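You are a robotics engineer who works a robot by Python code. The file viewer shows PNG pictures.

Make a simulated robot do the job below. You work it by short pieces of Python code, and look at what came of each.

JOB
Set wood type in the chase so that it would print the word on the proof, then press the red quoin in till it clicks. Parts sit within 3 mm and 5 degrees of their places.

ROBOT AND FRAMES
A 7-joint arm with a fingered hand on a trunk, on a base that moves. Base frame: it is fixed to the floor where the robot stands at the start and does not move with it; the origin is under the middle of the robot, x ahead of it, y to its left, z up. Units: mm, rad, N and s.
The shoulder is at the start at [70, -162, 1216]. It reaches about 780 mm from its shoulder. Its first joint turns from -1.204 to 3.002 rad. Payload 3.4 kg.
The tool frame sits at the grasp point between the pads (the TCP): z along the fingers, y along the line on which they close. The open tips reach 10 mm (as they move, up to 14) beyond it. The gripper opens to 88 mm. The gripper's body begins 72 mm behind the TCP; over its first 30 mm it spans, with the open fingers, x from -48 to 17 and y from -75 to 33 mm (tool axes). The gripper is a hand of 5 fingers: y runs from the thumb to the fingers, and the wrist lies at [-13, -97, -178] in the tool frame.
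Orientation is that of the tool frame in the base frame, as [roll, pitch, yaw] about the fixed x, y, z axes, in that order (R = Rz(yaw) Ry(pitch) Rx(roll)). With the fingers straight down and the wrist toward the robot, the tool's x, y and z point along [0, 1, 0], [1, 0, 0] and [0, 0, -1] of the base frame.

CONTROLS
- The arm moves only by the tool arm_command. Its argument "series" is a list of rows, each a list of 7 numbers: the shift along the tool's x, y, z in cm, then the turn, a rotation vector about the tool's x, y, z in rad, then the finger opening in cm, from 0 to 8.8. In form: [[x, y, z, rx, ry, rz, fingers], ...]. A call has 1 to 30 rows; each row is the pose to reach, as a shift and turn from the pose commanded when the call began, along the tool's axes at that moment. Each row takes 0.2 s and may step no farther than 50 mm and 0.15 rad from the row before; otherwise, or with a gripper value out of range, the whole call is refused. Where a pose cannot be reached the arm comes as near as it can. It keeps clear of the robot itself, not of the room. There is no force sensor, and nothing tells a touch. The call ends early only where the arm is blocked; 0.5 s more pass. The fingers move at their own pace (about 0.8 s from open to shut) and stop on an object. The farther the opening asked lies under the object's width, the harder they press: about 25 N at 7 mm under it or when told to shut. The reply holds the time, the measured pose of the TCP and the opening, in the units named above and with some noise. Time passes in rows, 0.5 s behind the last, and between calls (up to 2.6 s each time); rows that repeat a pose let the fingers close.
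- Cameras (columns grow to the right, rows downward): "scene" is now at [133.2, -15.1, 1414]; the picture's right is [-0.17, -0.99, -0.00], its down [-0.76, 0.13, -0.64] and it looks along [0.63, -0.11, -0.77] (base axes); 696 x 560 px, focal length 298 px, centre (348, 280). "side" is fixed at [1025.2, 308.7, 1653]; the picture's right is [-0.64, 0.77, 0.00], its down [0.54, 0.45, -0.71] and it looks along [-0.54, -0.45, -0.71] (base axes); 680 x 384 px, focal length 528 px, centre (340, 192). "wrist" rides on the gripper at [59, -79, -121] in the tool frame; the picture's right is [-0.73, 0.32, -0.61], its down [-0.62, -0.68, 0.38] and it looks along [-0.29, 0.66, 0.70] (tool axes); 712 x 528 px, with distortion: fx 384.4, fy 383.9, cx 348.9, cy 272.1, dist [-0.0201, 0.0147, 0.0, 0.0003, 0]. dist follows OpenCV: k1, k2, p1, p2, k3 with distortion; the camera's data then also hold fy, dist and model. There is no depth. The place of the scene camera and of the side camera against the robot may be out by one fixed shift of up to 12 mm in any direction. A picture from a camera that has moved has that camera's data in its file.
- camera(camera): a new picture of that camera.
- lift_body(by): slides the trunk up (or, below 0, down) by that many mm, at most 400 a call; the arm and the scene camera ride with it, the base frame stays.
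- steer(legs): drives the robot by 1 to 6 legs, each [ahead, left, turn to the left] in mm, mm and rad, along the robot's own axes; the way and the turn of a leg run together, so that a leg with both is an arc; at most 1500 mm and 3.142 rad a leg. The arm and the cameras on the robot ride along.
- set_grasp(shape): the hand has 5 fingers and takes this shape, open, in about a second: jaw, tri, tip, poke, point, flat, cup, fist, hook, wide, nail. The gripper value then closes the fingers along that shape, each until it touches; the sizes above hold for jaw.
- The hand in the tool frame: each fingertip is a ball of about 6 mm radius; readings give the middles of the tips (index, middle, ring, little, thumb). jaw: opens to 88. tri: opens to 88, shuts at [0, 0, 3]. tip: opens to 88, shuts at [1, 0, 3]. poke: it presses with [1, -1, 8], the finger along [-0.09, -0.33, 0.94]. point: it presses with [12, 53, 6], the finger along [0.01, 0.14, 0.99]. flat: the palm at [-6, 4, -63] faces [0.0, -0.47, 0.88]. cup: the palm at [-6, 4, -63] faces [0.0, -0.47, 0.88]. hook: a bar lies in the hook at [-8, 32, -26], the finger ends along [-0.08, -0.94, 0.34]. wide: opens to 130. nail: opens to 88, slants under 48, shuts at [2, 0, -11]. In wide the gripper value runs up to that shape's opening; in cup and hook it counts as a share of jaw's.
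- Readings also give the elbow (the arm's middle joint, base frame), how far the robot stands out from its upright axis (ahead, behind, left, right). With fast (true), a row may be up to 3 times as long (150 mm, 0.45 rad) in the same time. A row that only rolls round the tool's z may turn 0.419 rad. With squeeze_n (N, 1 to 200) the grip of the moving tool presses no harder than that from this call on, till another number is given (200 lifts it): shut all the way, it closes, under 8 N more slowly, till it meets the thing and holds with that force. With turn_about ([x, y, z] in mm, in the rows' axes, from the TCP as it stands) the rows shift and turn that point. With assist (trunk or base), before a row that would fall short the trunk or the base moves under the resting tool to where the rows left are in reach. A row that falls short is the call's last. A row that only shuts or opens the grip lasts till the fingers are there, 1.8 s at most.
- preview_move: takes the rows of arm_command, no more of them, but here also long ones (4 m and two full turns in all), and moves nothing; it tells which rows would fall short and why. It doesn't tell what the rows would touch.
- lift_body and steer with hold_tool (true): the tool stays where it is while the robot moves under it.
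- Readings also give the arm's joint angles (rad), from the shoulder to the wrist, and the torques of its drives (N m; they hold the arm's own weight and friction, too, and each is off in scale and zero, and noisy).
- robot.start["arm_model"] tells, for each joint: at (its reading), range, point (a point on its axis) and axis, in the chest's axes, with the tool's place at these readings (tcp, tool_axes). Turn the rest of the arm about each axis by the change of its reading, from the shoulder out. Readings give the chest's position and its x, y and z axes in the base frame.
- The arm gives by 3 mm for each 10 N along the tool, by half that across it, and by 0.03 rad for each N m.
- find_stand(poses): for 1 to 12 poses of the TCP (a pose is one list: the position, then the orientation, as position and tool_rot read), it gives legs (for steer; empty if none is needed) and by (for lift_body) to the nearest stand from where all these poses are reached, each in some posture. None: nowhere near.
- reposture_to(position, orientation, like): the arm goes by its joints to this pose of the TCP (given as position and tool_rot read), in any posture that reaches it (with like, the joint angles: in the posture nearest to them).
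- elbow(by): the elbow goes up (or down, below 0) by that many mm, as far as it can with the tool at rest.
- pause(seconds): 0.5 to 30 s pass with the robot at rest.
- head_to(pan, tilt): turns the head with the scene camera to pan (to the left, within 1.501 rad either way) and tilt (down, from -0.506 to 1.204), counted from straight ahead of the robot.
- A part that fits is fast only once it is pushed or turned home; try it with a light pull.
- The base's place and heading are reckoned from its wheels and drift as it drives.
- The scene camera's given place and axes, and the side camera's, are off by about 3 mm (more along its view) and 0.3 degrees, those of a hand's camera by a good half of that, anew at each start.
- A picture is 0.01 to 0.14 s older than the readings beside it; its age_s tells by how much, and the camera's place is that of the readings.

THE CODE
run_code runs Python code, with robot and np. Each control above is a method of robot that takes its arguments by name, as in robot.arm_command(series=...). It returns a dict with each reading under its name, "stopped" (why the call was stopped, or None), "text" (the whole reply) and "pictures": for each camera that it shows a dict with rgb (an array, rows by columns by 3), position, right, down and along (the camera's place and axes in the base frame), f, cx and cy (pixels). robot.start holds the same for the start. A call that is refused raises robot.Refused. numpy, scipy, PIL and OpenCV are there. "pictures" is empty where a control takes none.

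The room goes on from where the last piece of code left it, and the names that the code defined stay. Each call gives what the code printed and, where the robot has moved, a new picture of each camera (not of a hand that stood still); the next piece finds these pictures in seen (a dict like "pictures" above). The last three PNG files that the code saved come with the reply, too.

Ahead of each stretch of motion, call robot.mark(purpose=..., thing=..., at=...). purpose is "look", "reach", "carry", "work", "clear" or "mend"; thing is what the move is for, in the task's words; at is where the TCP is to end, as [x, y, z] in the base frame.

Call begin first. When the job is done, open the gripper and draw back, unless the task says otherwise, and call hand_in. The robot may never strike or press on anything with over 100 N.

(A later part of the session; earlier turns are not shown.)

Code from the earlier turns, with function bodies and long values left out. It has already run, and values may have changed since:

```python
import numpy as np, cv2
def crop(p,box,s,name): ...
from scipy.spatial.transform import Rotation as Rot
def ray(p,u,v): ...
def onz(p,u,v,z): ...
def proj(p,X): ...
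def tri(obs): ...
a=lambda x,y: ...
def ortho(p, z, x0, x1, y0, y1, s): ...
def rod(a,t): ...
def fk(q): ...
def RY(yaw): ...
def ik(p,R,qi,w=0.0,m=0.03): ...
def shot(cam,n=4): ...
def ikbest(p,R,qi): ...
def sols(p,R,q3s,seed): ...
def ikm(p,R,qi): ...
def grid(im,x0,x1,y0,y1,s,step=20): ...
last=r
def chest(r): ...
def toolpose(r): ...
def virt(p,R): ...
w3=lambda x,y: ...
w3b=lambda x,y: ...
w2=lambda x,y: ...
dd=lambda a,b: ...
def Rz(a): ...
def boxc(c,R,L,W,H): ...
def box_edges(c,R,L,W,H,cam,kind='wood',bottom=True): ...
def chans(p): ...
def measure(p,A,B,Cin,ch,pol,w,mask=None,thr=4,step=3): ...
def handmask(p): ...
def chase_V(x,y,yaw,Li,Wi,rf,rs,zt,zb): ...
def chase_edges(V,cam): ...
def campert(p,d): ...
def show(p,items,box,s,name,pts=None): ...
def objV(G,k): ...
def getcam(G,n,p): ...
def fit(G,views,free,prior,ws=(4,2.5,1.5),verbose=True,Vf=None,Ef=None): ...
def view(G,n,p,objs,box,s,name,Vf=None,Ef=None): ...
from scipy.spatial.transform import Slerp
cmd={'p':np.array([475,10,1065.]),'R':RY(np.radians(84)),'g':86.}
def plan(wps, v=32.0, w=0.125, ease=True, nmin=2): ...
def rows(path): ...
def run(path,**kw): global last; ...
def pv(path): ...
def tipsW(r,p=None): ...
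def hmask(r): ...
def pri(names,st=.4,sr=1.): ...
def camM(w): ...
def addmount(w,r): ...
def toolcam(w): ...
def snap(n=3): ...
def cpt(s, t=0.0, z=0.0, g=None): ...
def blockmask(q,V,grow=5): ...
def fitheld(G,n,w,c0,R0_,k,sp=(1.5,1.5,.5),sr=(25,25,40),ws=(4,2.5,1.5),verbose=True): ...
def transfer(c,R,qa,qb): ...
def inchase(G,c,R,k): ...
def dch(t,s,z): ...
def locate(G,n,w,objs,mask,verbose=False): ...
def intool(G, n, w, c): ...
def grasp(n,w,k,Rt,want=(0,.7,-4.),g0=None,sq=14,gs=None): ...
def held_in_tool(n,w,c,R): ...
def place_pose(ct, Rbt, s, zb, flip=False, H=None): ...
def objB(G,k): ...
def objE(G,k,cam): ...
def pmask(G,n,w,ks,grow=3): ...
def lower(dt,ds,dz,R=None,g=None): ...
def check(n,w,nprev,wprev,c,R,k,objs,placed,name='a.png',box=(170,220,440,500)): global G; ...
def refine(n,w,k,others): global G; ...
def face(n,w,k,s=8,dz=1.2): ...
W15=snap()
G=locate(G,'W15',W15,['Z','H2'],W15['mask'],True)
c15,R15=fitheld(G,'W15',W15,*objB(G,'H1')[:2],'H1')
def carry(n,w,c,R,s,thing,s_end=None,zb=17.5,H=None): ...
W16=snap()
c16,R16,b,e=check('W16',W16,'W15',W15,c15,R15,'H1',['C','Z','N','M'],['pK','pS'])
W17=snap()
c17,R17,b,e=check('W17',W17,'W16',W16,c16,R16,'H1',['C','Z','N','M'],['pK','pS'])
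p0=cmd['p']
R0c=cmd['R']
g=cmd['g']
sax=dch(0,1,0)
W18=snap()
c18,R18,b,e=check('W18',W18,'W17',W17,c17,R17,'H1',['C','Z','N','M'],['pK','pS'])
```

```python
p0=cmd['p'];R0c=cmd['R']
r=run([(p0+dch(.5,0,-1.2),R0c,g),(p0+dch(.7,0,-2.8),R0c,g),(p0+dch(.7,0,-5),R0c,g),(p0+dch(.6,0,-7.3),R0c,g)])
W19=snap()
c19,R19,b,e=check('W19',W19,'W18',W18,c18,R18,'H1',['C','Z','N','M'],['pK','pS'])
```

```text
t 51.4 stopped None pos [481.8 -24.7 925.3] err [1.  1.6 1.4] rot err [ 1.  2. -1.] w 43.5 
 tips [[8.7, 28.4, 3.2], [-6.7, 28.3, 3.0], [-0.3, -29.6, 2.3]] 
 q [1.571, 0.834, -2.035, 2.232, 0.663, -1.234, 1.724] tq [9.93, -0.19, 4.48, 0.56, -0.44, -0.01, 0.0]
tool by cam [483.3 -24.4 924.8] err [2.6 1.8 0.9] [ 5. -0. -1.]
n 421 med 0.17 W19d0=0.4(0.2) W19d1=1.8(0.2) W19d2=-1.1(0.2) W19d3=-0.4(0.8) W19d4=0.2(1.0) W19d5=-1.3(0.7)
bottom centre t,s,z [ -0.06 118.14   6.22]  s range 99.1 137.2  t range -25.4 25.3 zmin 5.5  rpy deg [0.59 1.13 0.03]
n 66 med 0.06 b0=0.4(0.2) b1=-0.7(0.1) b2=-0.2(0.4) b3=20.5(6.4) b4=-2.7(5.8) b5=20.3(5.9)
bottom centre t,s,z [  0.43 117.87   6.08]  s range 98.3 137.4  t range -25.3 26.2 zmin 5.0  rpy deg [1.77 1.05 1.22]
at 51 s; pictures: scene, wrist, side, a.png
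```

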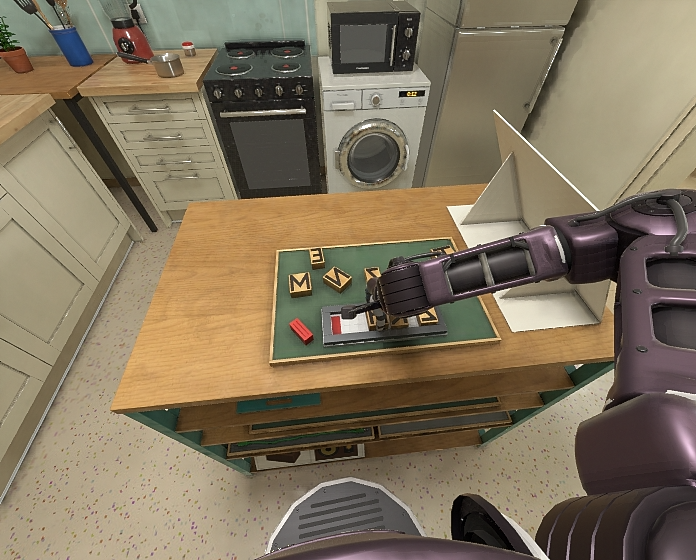

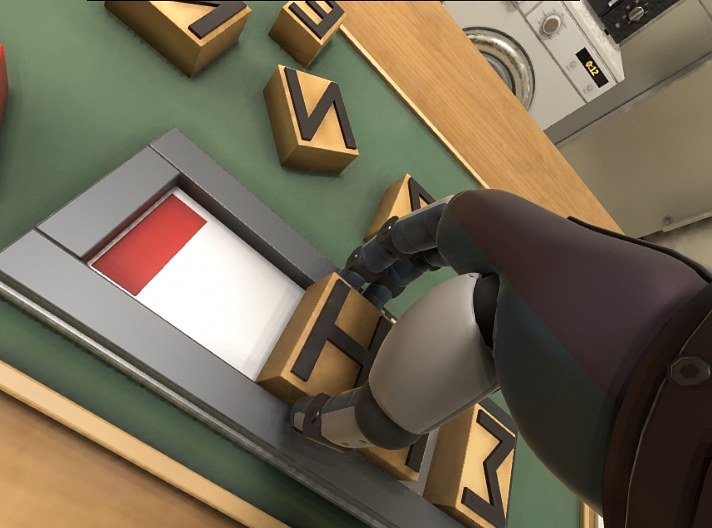

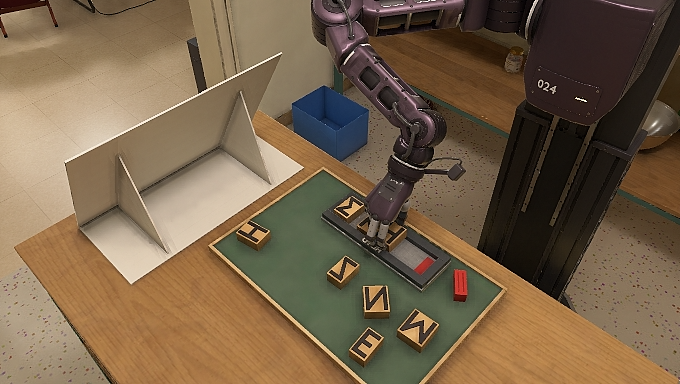

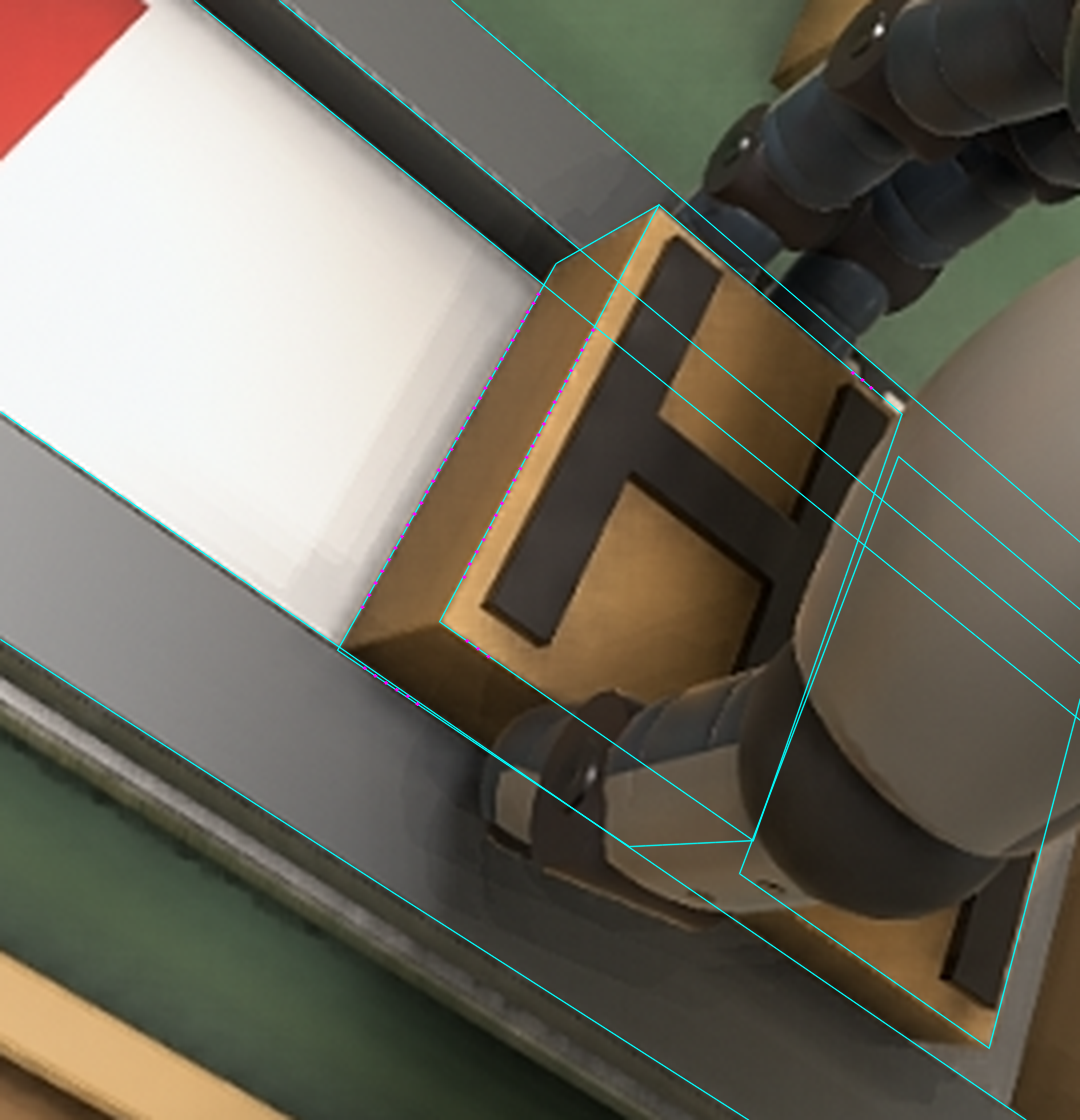

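```python
p0=cmd['p'];R0c=cmd['R']
robot.mark(purpose='carry',thing='wood type H',at=[float(x) for x in p0+dch(-.4,-30,0)])
r=run([(p0+dch(-.4,-s,0),R0c,g) for s in (3,7,13,19,24,27.5,29.8)])
W20=snap()
G.update(pKs=51.8)
c20,R20,b,e=check('W20',W20,'W19',W19,c19,R19,'H1',['C','Z','N','M'],['pK','pS'],box=(170,220,520,528))
```

```text
t 53.2 stopped None pos [479.6 -55.3 924.2] err [1.3 0.7 0.3] rot err [ 1.  0. -1.] w 43.5 
 tips [[8.3, 28.8, 2.6], [-6.7, 28.3, 3.0], [-0.2, -30.0, 0.9]] 
 q [1.578, 0.941, -2.051, 2.244, 0.648, -1.18, 1.651] tq [8.91, 0.55, 4.03, 0.47, -0.18, -0.2, -0.06]
tool by cam [478.6 -55.7 924.3] err [0.3 0.3 0.4] [ 4.  2. -1.]
n 509 med 0.17 W20d0=-0.2(0.2) W20d1=-0.5(0.1) W20d2=-0.3(0.1) W20d3=1.4(0.7) W20d4=-0.5(1.0) W20d5=-1.4(0.5)
bottom centre t,s,z [-0.14 88.31  5.42]  s range 68.7 107.9  t range -25.9 25.6 zmin 4.3  rpy deg [1.8  1.12 1.3 ]
n 67 med 0.09 b0=0.5(0.2) b1=0.6(0.2) b2=-0.4(0.5) b3=1.7(7.1) b4=-20.6(6.1) b5=-15.3(6.9)
bottom centre t,s,z [ 0.78 89.    5.03]  s range 69.8 108.2  t range -24.7 26.3 zmin 4.4  rpy deg [ 1.96 -0.05  0.42]
at 53 s; pictures: scene, wrist, side, a.png
```

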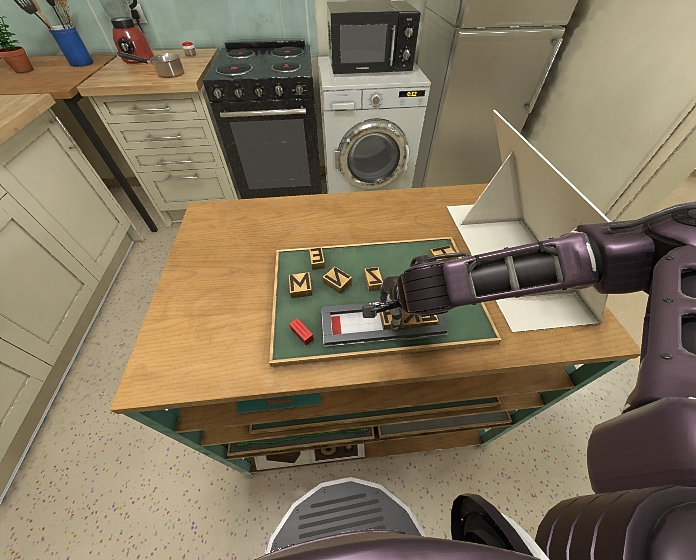

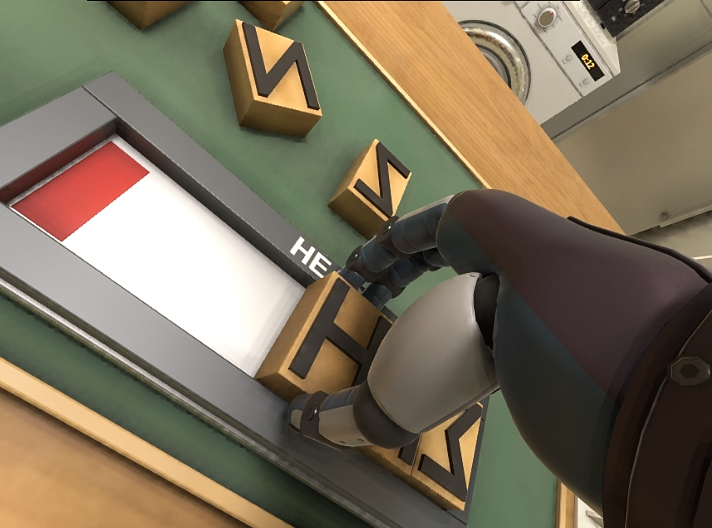

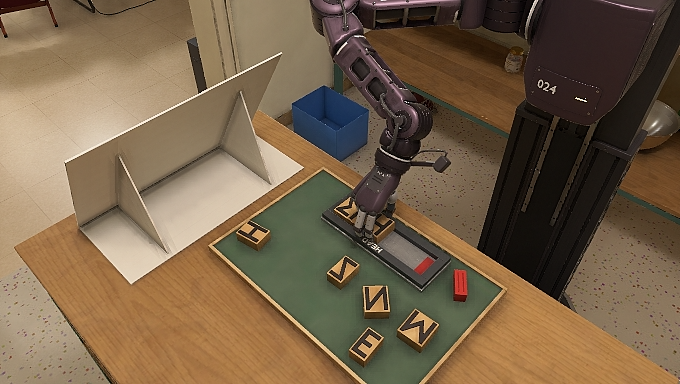

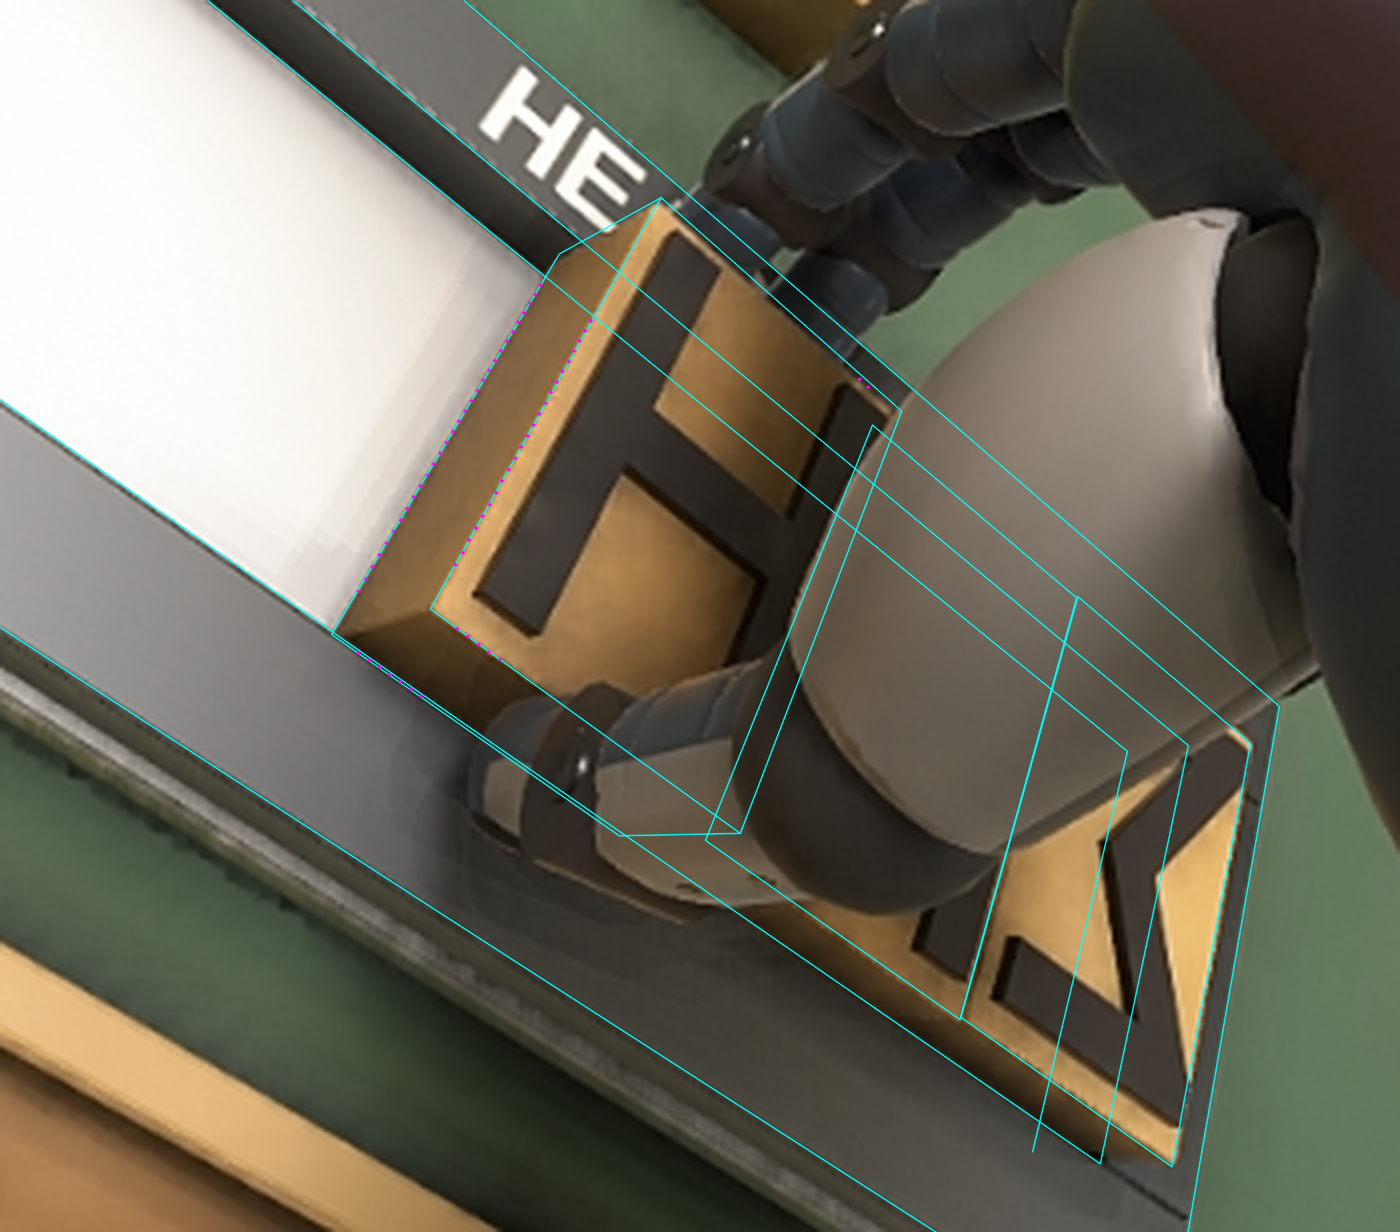

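```python
def release_to(thing,k,thing2,g1=57,g2=60,yaw=None,w=.135):
    robot.mark(purpose='clear',thing=thing,at=[float(x) for x in cmd['p']+[0,0,22]])
    run([(cmd['p'],cmd['R'],g1)])
    Rt=RY(np.pi/2+G[k+'a'] if yaw is None else yaw);pt=np.array([G[k+'x'],G[k+'y'],912.5]);p0=cmd['p'];R0_=cmd['R']
    robot.mark(purpose='reach',thing=thing2,at=[float(x) for x in pt])
    u=(pt-p0)*[1,1,0];d=np.linalg.norm(u);u/=d;sl=Slerp([0,1],Rot.from_matrix(np.array([R0_,Rt])))
    a=p0+u*d*.2;a[2]=958;b=pt-u*d*.15;b[2]=958
    path=plan([(p0+[0,0,20],R0_,g1,12),(a,sl(.2).as_matrix(),g1,26),(b,sl(.87).as_matrix(),g2),(pt+[0,0,31],Rt,g2,18)],w=w)
    t=robot.preview_move(series=rows(path))['text'];print(len(path),t.split('\n')[0])
    if t.startswith('every row'): run(path);print(last['elbow'])
release_to('wood type H','N','wood type N')
W21=snap()
refine('W21',W21,'N',['M','E'])
view(G,'W21',W21,['N','M','E'],(0,50,500,528),2,'a.png')
D21=shot('side');crop(D21,(300,170,480,310),6,'b.png')
```

```text
t 54.5 stopped None pos [479.1 -55.7 924.1] err [0.8 0.3 0.2] rot err [ 1.  2. -1.] w 57.9 
 tips [[8.6, 35.4, 4.1], [-7.1, 35.4, 2.9], [-0.1, -35.7, 3.4]] 
 q [1.578, 0.941, -2.051, 2.244, 0.648, -1.18, 1.653] tq [9.94, -0.32, 4.57, 0.48, -0.43, 0.02, -0.03]
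10 every row is in reach
t 57.1 stopped None pos [602.8  33.7 944.4] err [1.2 0.1 0.9] rot err [ 0. -2. -0.] w 60.1 
 tips [[8.6, 35.4, 4.1], [-7.3, 35.0, 3.1], [-0.3, -36.1, 3.5]] 
 q [1.702, 0.607, -2.126, 1.632, 1.319, -0.48, 0.508] tq [13.25, 0.28, 5.26, -0.73, -0.18, 0.44, 0.01]
[382.3, -211.9, 1244.2]
tool by cam [602.4  33.8 944.2] err [0.8 0.2 0.7] [ 0. -1. -0.]
n 274 med 0.12 W21d0=0.7(0.3) W21d1=0.3(0.3) W21d2=0.0(0.3) W21d3=-0.1(1.1) W21d4=0.3(1.1) W21d5=-0.1(1.1) Nx=601.5(0.1) Ny=33.0(0.2) Na=41.0(0.2)
in tool (array([ 0.706, -1.293, 29.859]), array([602.9  ,  33.286, 944.503]))
at 57 s; pictures: scene, wrist, side, a.png, b.png
```

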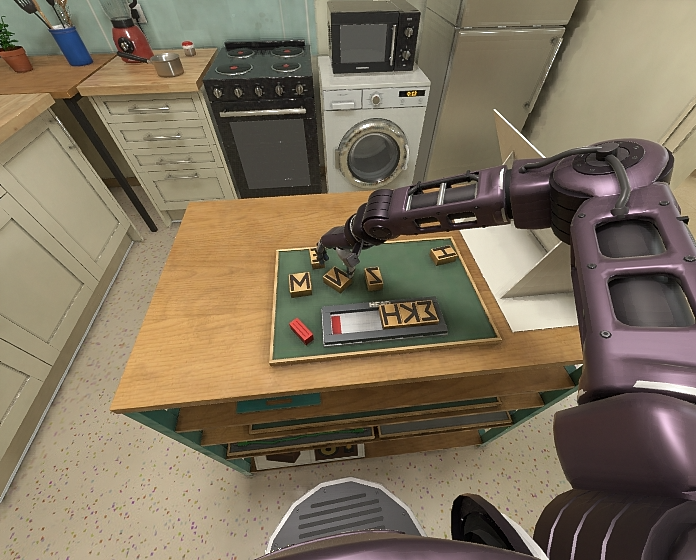

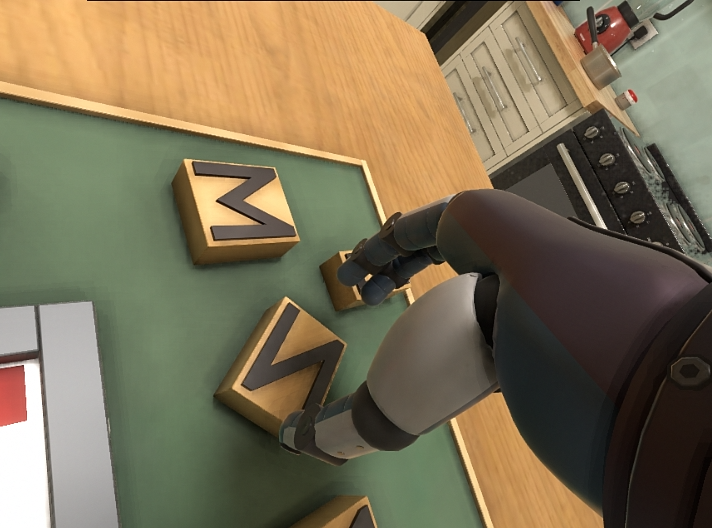

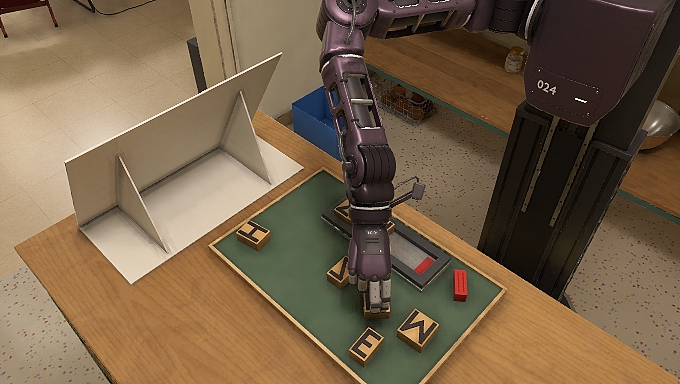

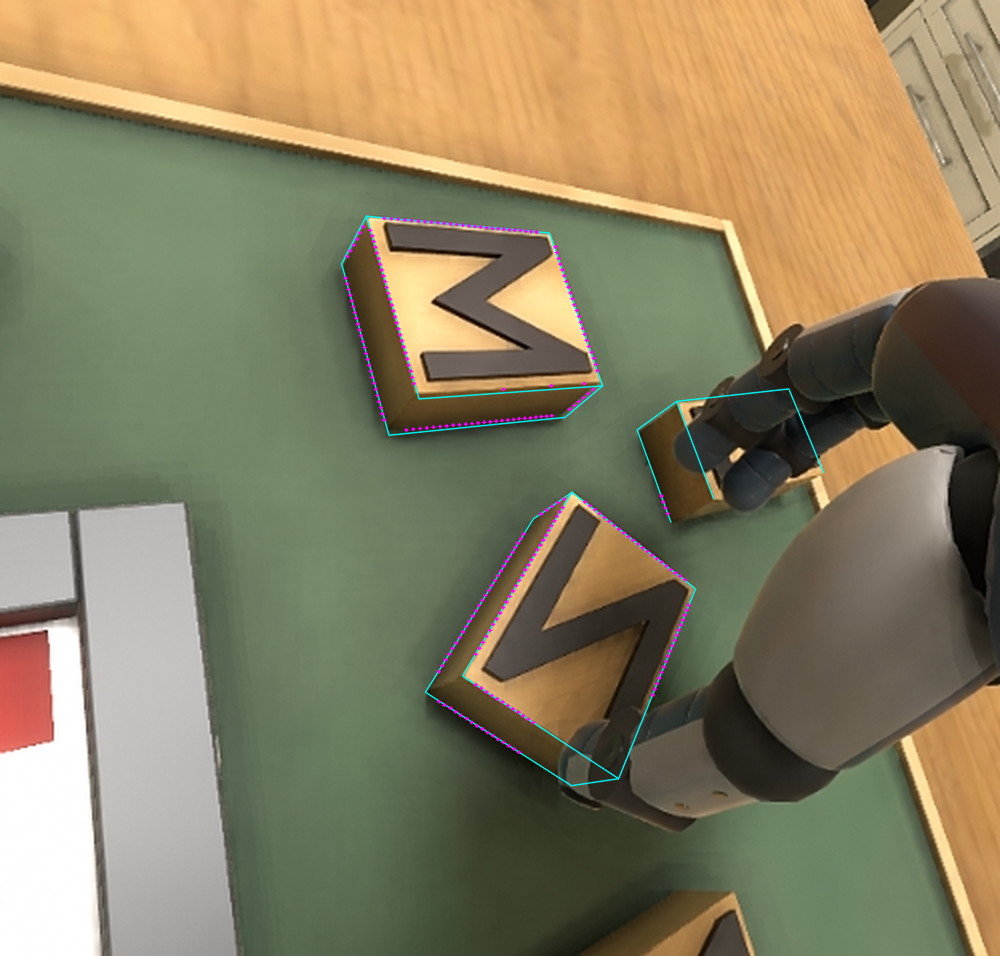

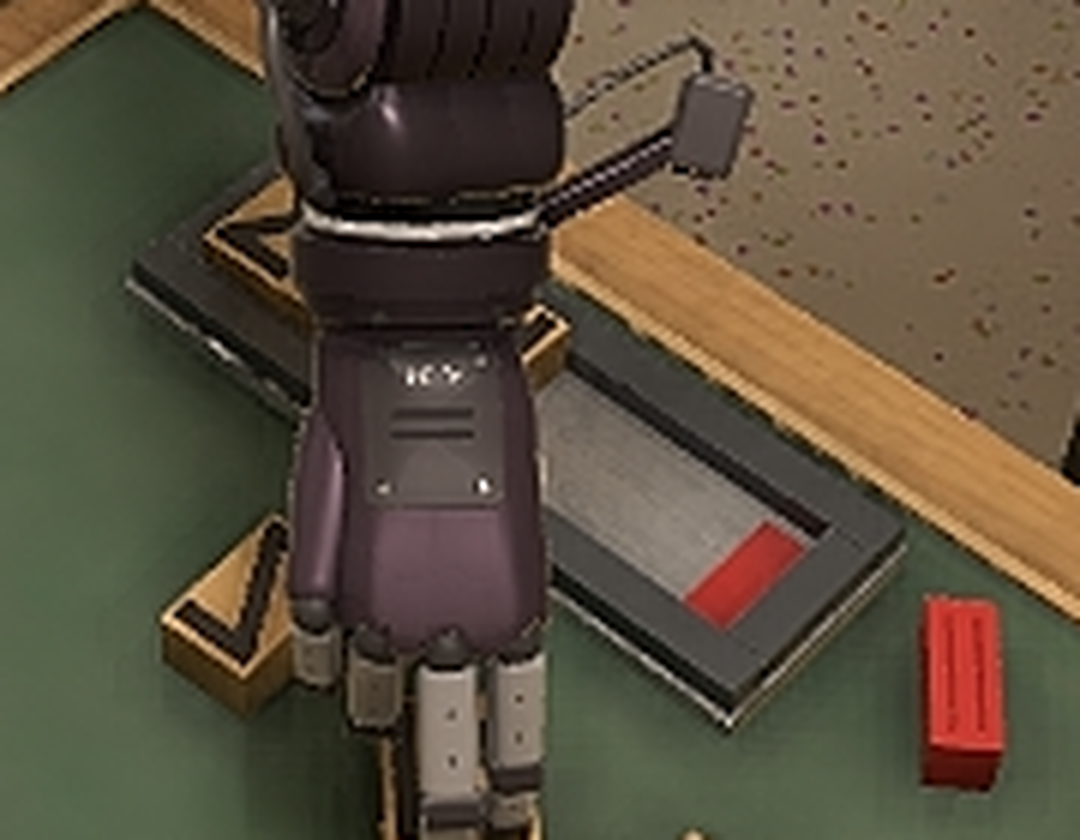

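```python
G['Mw']=46.;G['My']+=.8
RN=RY(np.pi/2+G['Na'])
grasp('W21',W21,'N',RN,want=(0,.6,-2.8))
W22=snap()
G=locate(G,'W22',W22,['M','E','Z','C'],W22['mask']|blockmask(W22,objV(G,'N')),True)
c22,R22=fitheld(G,'W22',W22,*objB(G,'N')[:2],'N');print(intool(G,'W22',W22,c22)[0])
fitheld.draw((200,220,440,470),4,'a.png',())
```

```text
grasp at [599.767  32.853 910.84 ]
t 59.6 stopped None pos [600.7  32.9 909.8] err [ 0.9  0.  -1. ] rot err [-0. -1. -2.] w 45.3 
 tips [[6.7, 28.6, 3.3], [-8.6, 28.2, 1.9], [-0.4, -28.2, 3.5]] 
 q [1.616, 0.595, -2.121, 1.595, 1.22, -0.443, 0.555] tq [13.74, -0.06, 5.1, -0.82, -0.12, 0.52, -0.02]
tool by cam [601.3  32.2 909.2] err [ 1.6 -0.7 -1.7] [-0.  1. -2.]
n 263 med 0.25 W22d0=0.1(0.2) W22d1=-0.9(0.1) W22d2=-0.9(0.1) W22d3=0.6(0.8) W22d4=-0.4(1.1) W22d5=-0.2(0.7)
n 70 med 0.07 b0=-0.2(0.3) b1=0.2(0.1) b2=-0.1(0.5) b3=-0.3(6.5) b4=2.1(6.1) b5=-12.2(4.7)
[-0.064  0.546 -4.31 ]
at 60 s; pictures: scene, wrist, side, a.png
```

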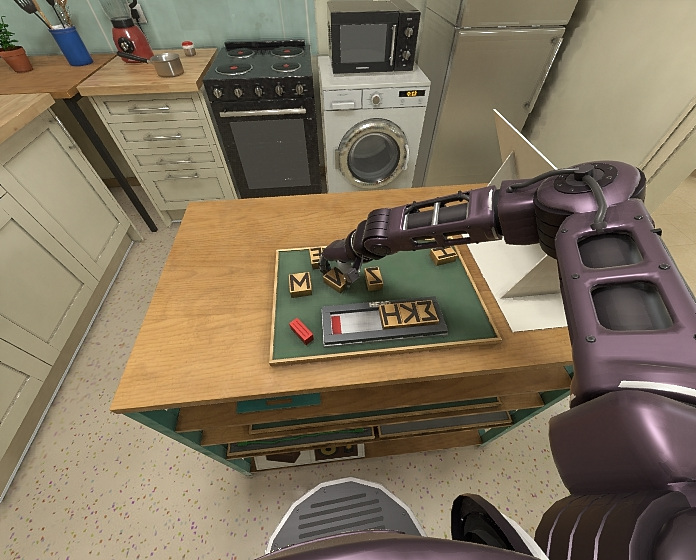

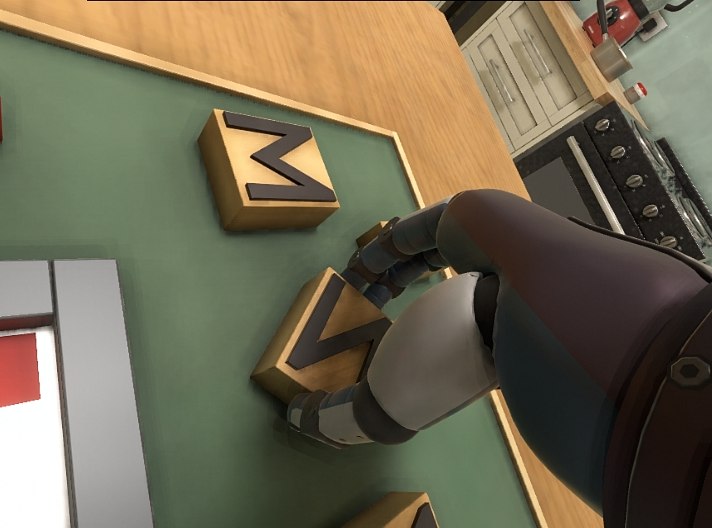

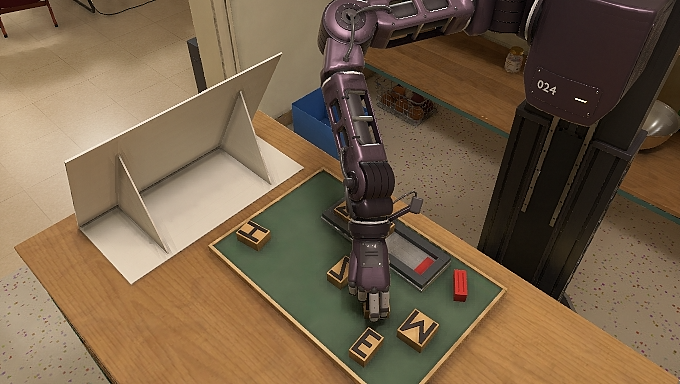

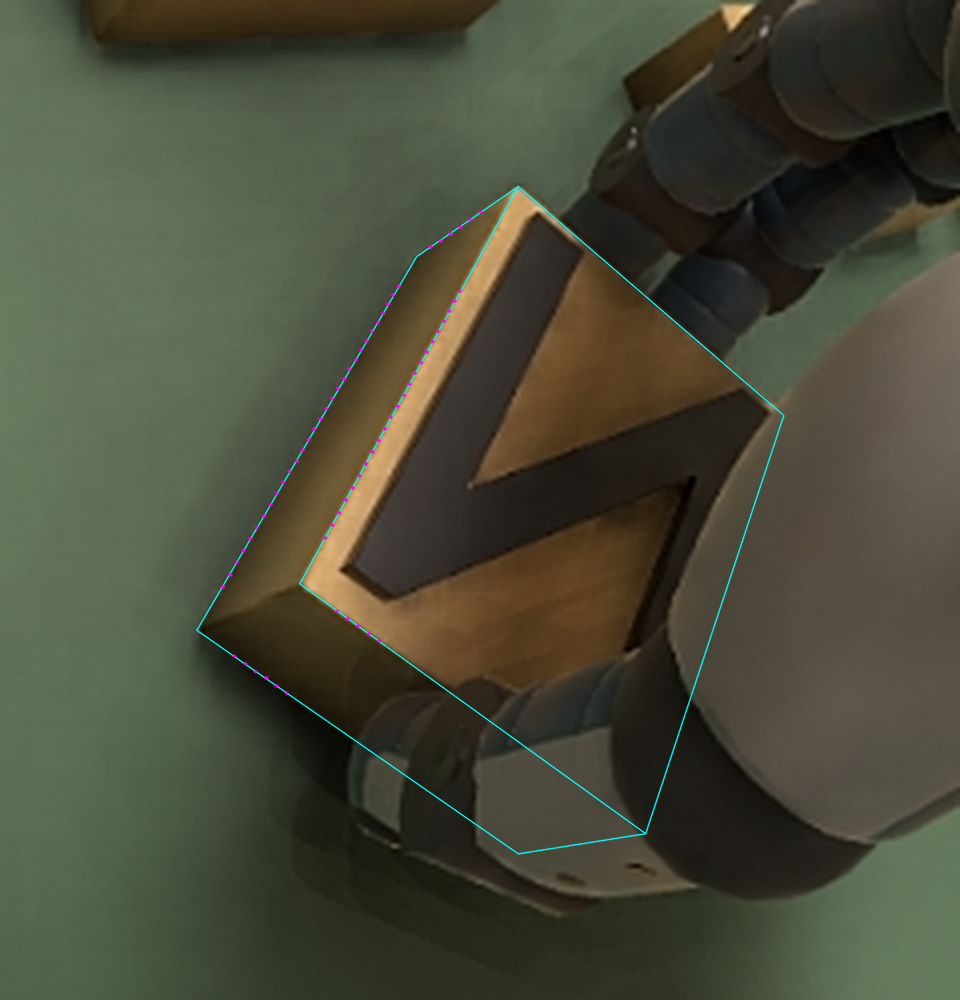

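```python
carry('W22',W22,c22,R22,132.,'wood type N',128.2,zb=13.3)
W23=snap()
G.update(pH1s=88.7,pH1t=0.,pH1a=0.)
c23,R23,b,e=check('W23',W23,'W22',W22,c22,R22,'N',['C','Q','E','M'],['pH1','pK','pS'])
```

```text
11 every row is in reach
t 62.2 stopped None pos [482.3 -13.6 931.9] err [ 0.9 -1.1  0.4] rot err [-3.  1. -2.] w 44.0 
 tips [[6.8, 27.9, 4.5], [-7.0, 29.1, 3.9], [-1.5, -28.9, 3.1]] 
 q [1.548, 0.799, -2.005, 2.279, 0.585, -1.326, 1.784] tq [10.46, -0.04, 4.55, 0.36, -0.48, 0.03, -0.06]
tool by cam [482.  -13.3 931.1] err [ 0.6 -0.8 -0.4] [-4.  2. -1.]
n 287 med 0.13 W23d0=-0.5(0.2) W23d1=-1.0(0.2) W23d2=-0.9(0.2) W23d3=0.4(0.7) W23d4=-0.6(1.0) W23d5=-0.1(0.6)
bottom centre t,s,z [  0.54 132.51  13.52]  s range 112.0 153.0  t range -24.8 25.9 zmin 13.4  rpy deg [-0.16  0.16 -0.01]
n 74 med 0.12 b0=-0.3(0.2) b1=-0.4(0.1) b2=-0.1(0.4) b3=7.0(5.9) b4=0.2(5.4) b5=15.1(4.8)
bottom centre t,s,z [  0.25 132.23  13.44]  s range 111.4 153.1  t range -25.4 25.9 zmin 13.3  rpy deg [0.24 0.2  0.86]
at 62 s; pictures: scene, wrist, side, a.png
```

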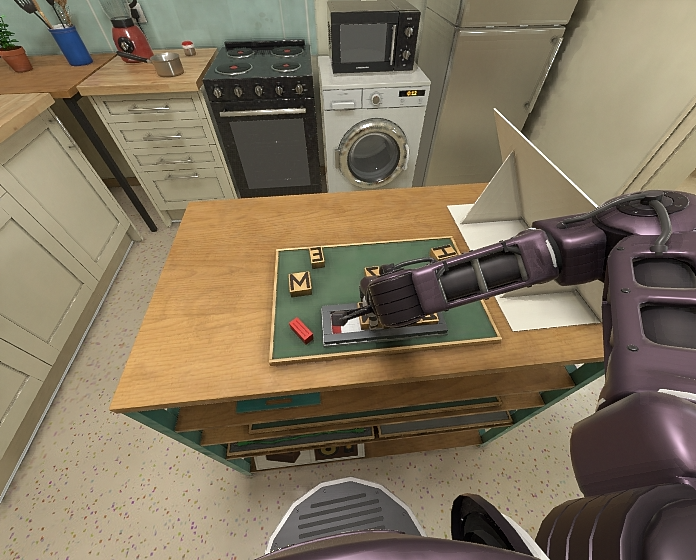

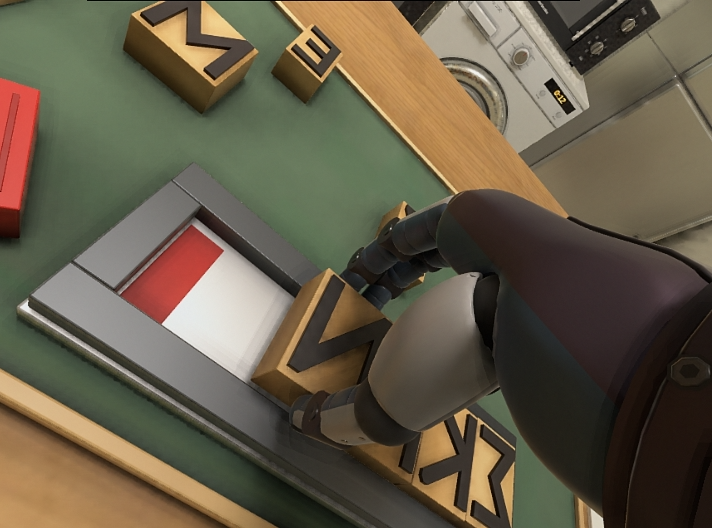

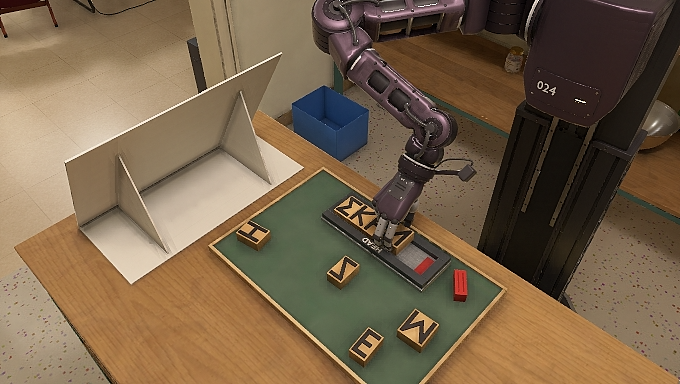

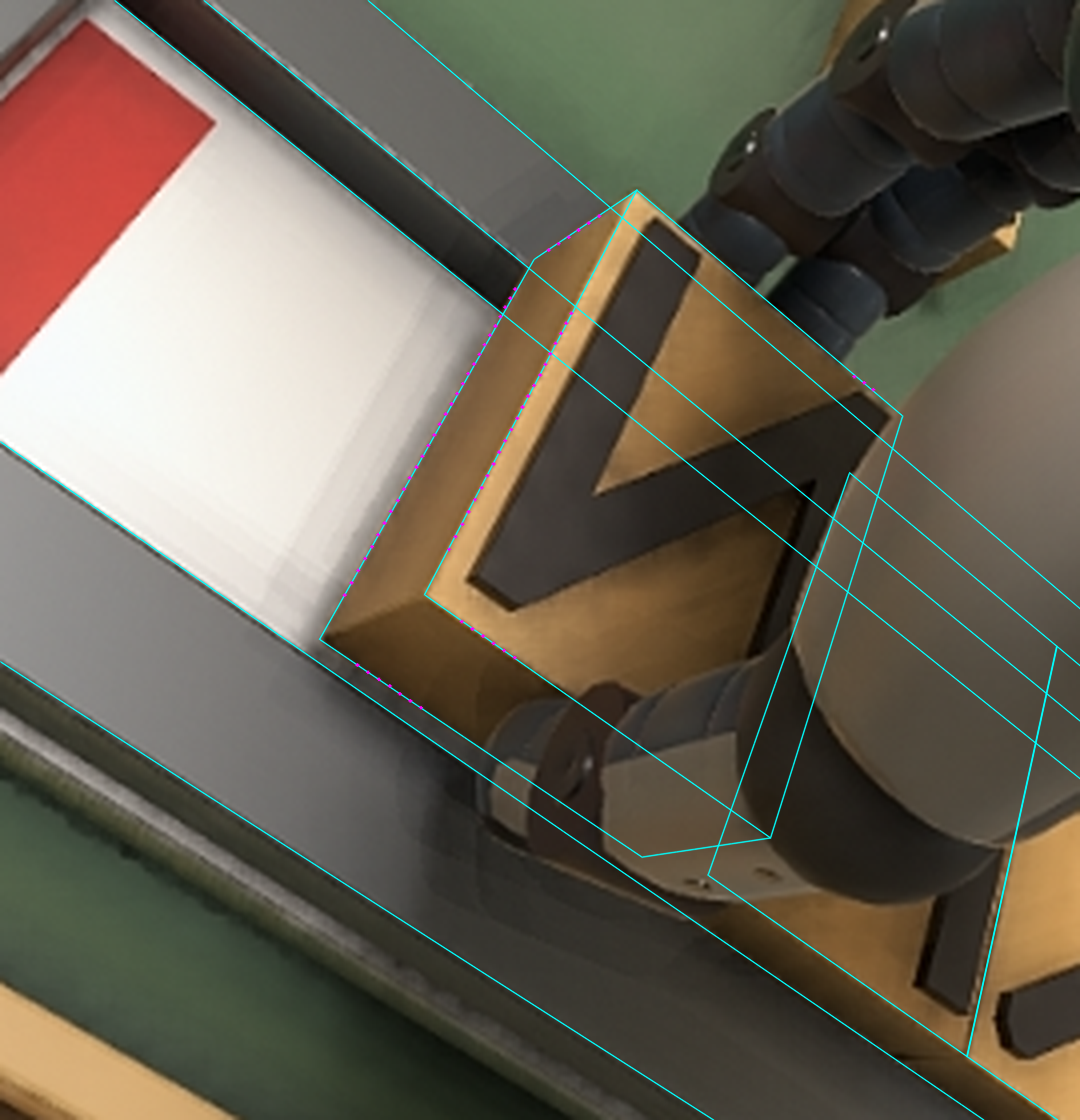

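```python
def insert(dt,ds,dyaw,dz,dpitch=0.,droll=0.):
    p0=cmd['p'];g=cmd['g'];R1=rod(dch(1,0,0),np.radians(droll))@rod(dch(0,1,0),np.radians(dpitch))@Rz(np.radians(dyaw))@cmd['R']
    return run([(p0+dch(dt,ds,-z),R1,g) for z in (0.8,2.2,4.2,(4.2+dz)/2+.4,dz)])
r=insert(-.55,0,-.8,9.0)
W24=snap()
c24,R24,b,e=check('W24',W24,'W23',W23,c23,R23,'N',['C','Q','E','M'],['pH1','pK','pS'])
```

```text
t 63.4 stopped None pos [480.4 -13.2 922.4] err [-0.5 -0.7 -0.1] rot err [-1.  3.  0.] w 44.0 
 tips [[6.1, 29.2, 3.7], [-7.0, 29.1, 3.9], [-1.5, -28.9, 3.1]] 
 q [1.52, 0.794, -2.009, 2.265, 0.56, -1.328, 1.801] tq [10.12, -0.13, 4.42, 0.49, -0.56, -0.02, 0.01]
tool by cam [482.6 -13.2 921.5] err [ 1.7 -0.8 -1. ] [-1.  1.  2.]
n 276 med 0.13 W24d0=-0.0(0.2) W24d1=-0.3(0.2) W24d2=-1.7(0.2) W24d3=-1.5(0.7) W24d4=-0.4(1.0) W24d5=0.4(0.6)
bottom centre t,s,z [ -0.13 131.71   4.32]  s range 111.2 152.3  t range -25.5 25.3 zmin 4.1  rpy deg [0.38 0.22 0.14]
n 70 med 0.14 b0=0.0(0.3) b1=-0.0(0.2) b2=0.0(0.5) b3=2.2(6.3) b4=2.1(9.4) b5=1.8(4.9)
bottom centre t,s,z [ -0.17 131.72   4.36]  s range 111.1 152.3  t range -25.6 25.3 zmin 4.0  rpy deg [0.5  0.34 0.24]
at 63 s; pictures: scene, wrist, side, a.png
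```

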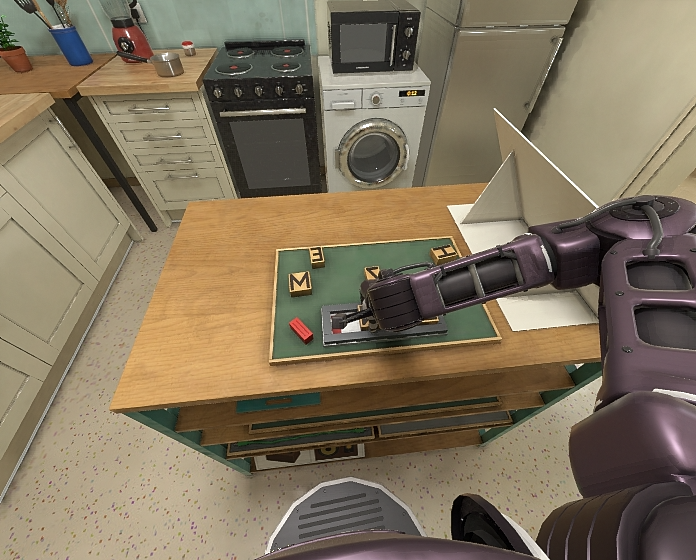

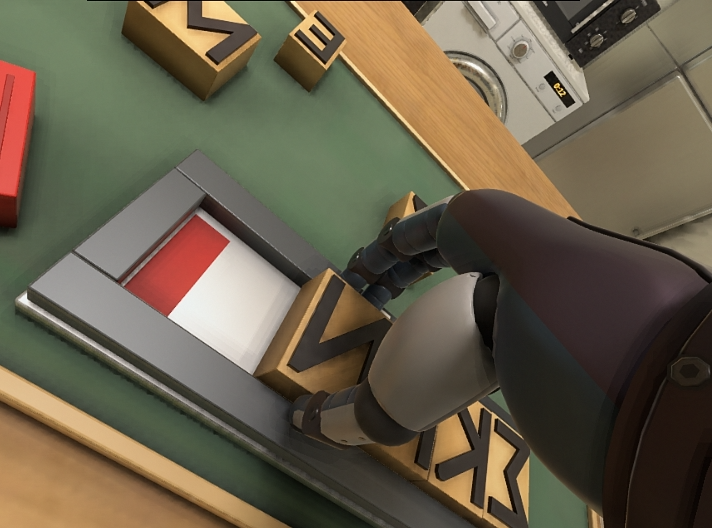

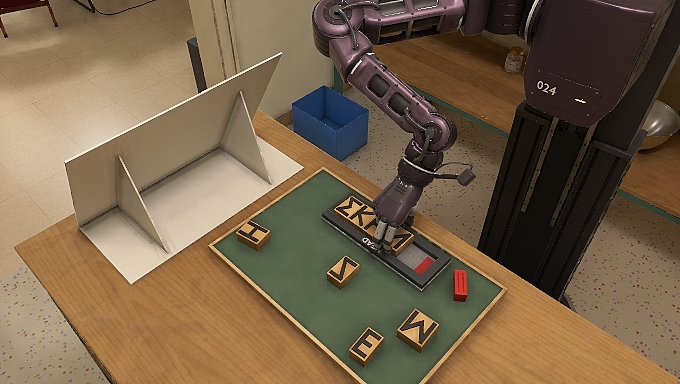

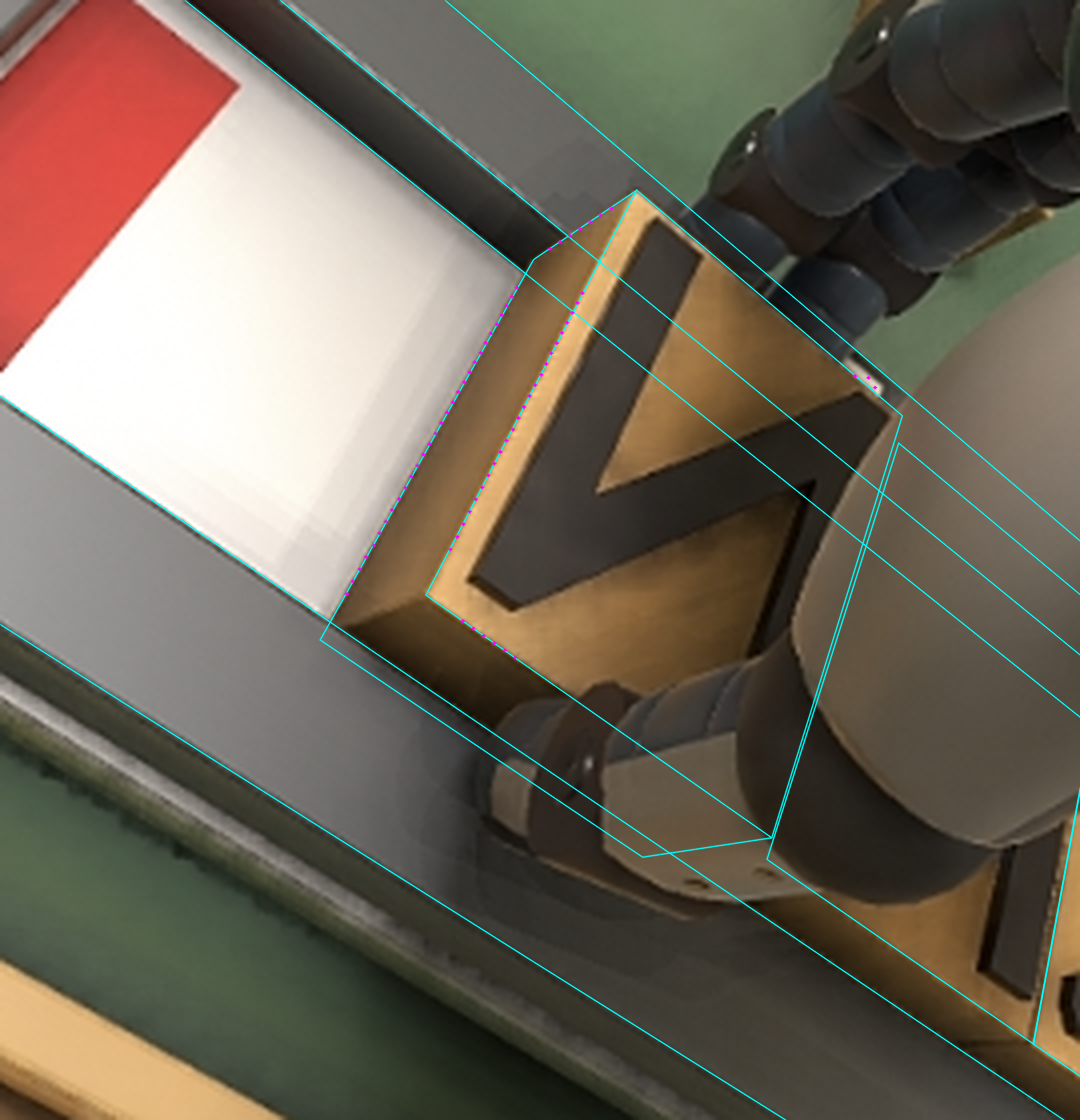

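```python
p0=cmd['p'];R0c=cmd['R'];g=cmd['g']
r=run([(p0+dch(0,-s,0),R0c,g) for s in (2.3,4.4)])
W25=snap()
c25,R25,b,e=check('W25',W25,'W24',W24,c24,R24,'N',['C','Q','E','M'],['pH1','pK','pS'])
if b[1]<129.2:
    release_to('wood type N','H2','wood type H',yaw=G['H2a']-np.pi/2)
    W26=snap()
    refine('W26',W26,'H2',[])
    view(G,'W26',W26,['H2'],(150,200,450,528),3,'b.png')
```

```text
t 64.1 stopped None pos [480.8 -16.1 922. ] err [ 0.2  0.7 -0.5] rot err [1. 3. 0.] w 44.0 
 tips [[6.1, 29.2, 3.7], [-7.0, 29.1, 3.9], [-1.5, -28.9, 3.1]] 
 q [1.52, 0.808, -2.011, 2.271, 0.555, -1.323, 1.796] tq [10.44, 1.04, 4.05, 1.02, -0.29, -0.23, -0.13]
tool by cam [481.1 -15.7 922.6] err [0.6 1.1 0.1] [0. 3. 0.]
n 252 med 0.13 W25d0=0.1(0.3) W25d1=0.3(0.2) W25d2=-0.1(0.2) W25d3=-0.0(0.8) W25d4=-0.1(1.0) W25d5=-1.2(0.7)
bottom centre t,s,z [ -0.63 128.23   4.41]  s range 107.6 148.8  t range -26.0 24.8 zmin 4.0  rpy deg [0.52 0.45 0.23]
n 70 med 0.09 b0=0.1(0.3) b1=0.2(0.2) b2=0.0(0.5) b3=6.2(6.0) b4=1.3(8.8) b5=-4.4(4.7)
bottom centre t,s,z [ -0.62 128.55   4.42]  s range 108.0 149.0  t range -26.0 24.7 zmin 3.9  rpy deg [ 0.87  0.55 -0.02]
t 65.4 stopped None pos [480.4 -16.4 922.1] err [-0.2  0.4 -0.4] rot err [-1.  3.  0.] w 60.1 
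 tips [[7.1, 34.1, 4.2], [-7.5, 34.5, 3.8], [-1.9, -36.1, 3.0]] 
 q [1.52, 0.808, -2.011, 2.271, 0.555, -1.323, 1.794] tq [10.44, -0.01, 4.51, 0.68, -0.48, -0.07, -0.02]
15 every row is in reach
t 69.0 stopped None pos [ 633.7 -228.5  943.6] err [ 1.8 -0.3  0.1] rot err [0. 1. 2.] w 62.0 
 tips [[7.4, 36.0, 4.0], [-7.0, 36.4, 3.6], [0.2, -35.9, 2.3]] 
 q [1.712, 0.574, -2.272, 1.159, 1.342, -1.347, 2.121] tq [14.42, -1.02, 3.76, -2.08, -0.37, -0.19, -0.03]
[385.1, -205.9, 1240.1]
tool by cam [ 634.  -228.1  944.1] err [2.2 0.1 0.6] [2. 2. 3.]
n 113 med 0.14 W26d0=0.2(0.3) W26d1=0.5(0.4) W26d2=-0.3(0.4) W26d3=-0.1(1.1) W26d4=-0.0(1.1) W26d5=-0.0(1.2) H2x=632.0(0.4) H2y=-228.3(0.4) H2a=96.3(0.2)
in tool (array([-1.696,  0.573, 29.591]), array([ 633.662, -227.609,  944.232]))
at 69 s; pictures: scene, wrist, side, a.png, b.png
```

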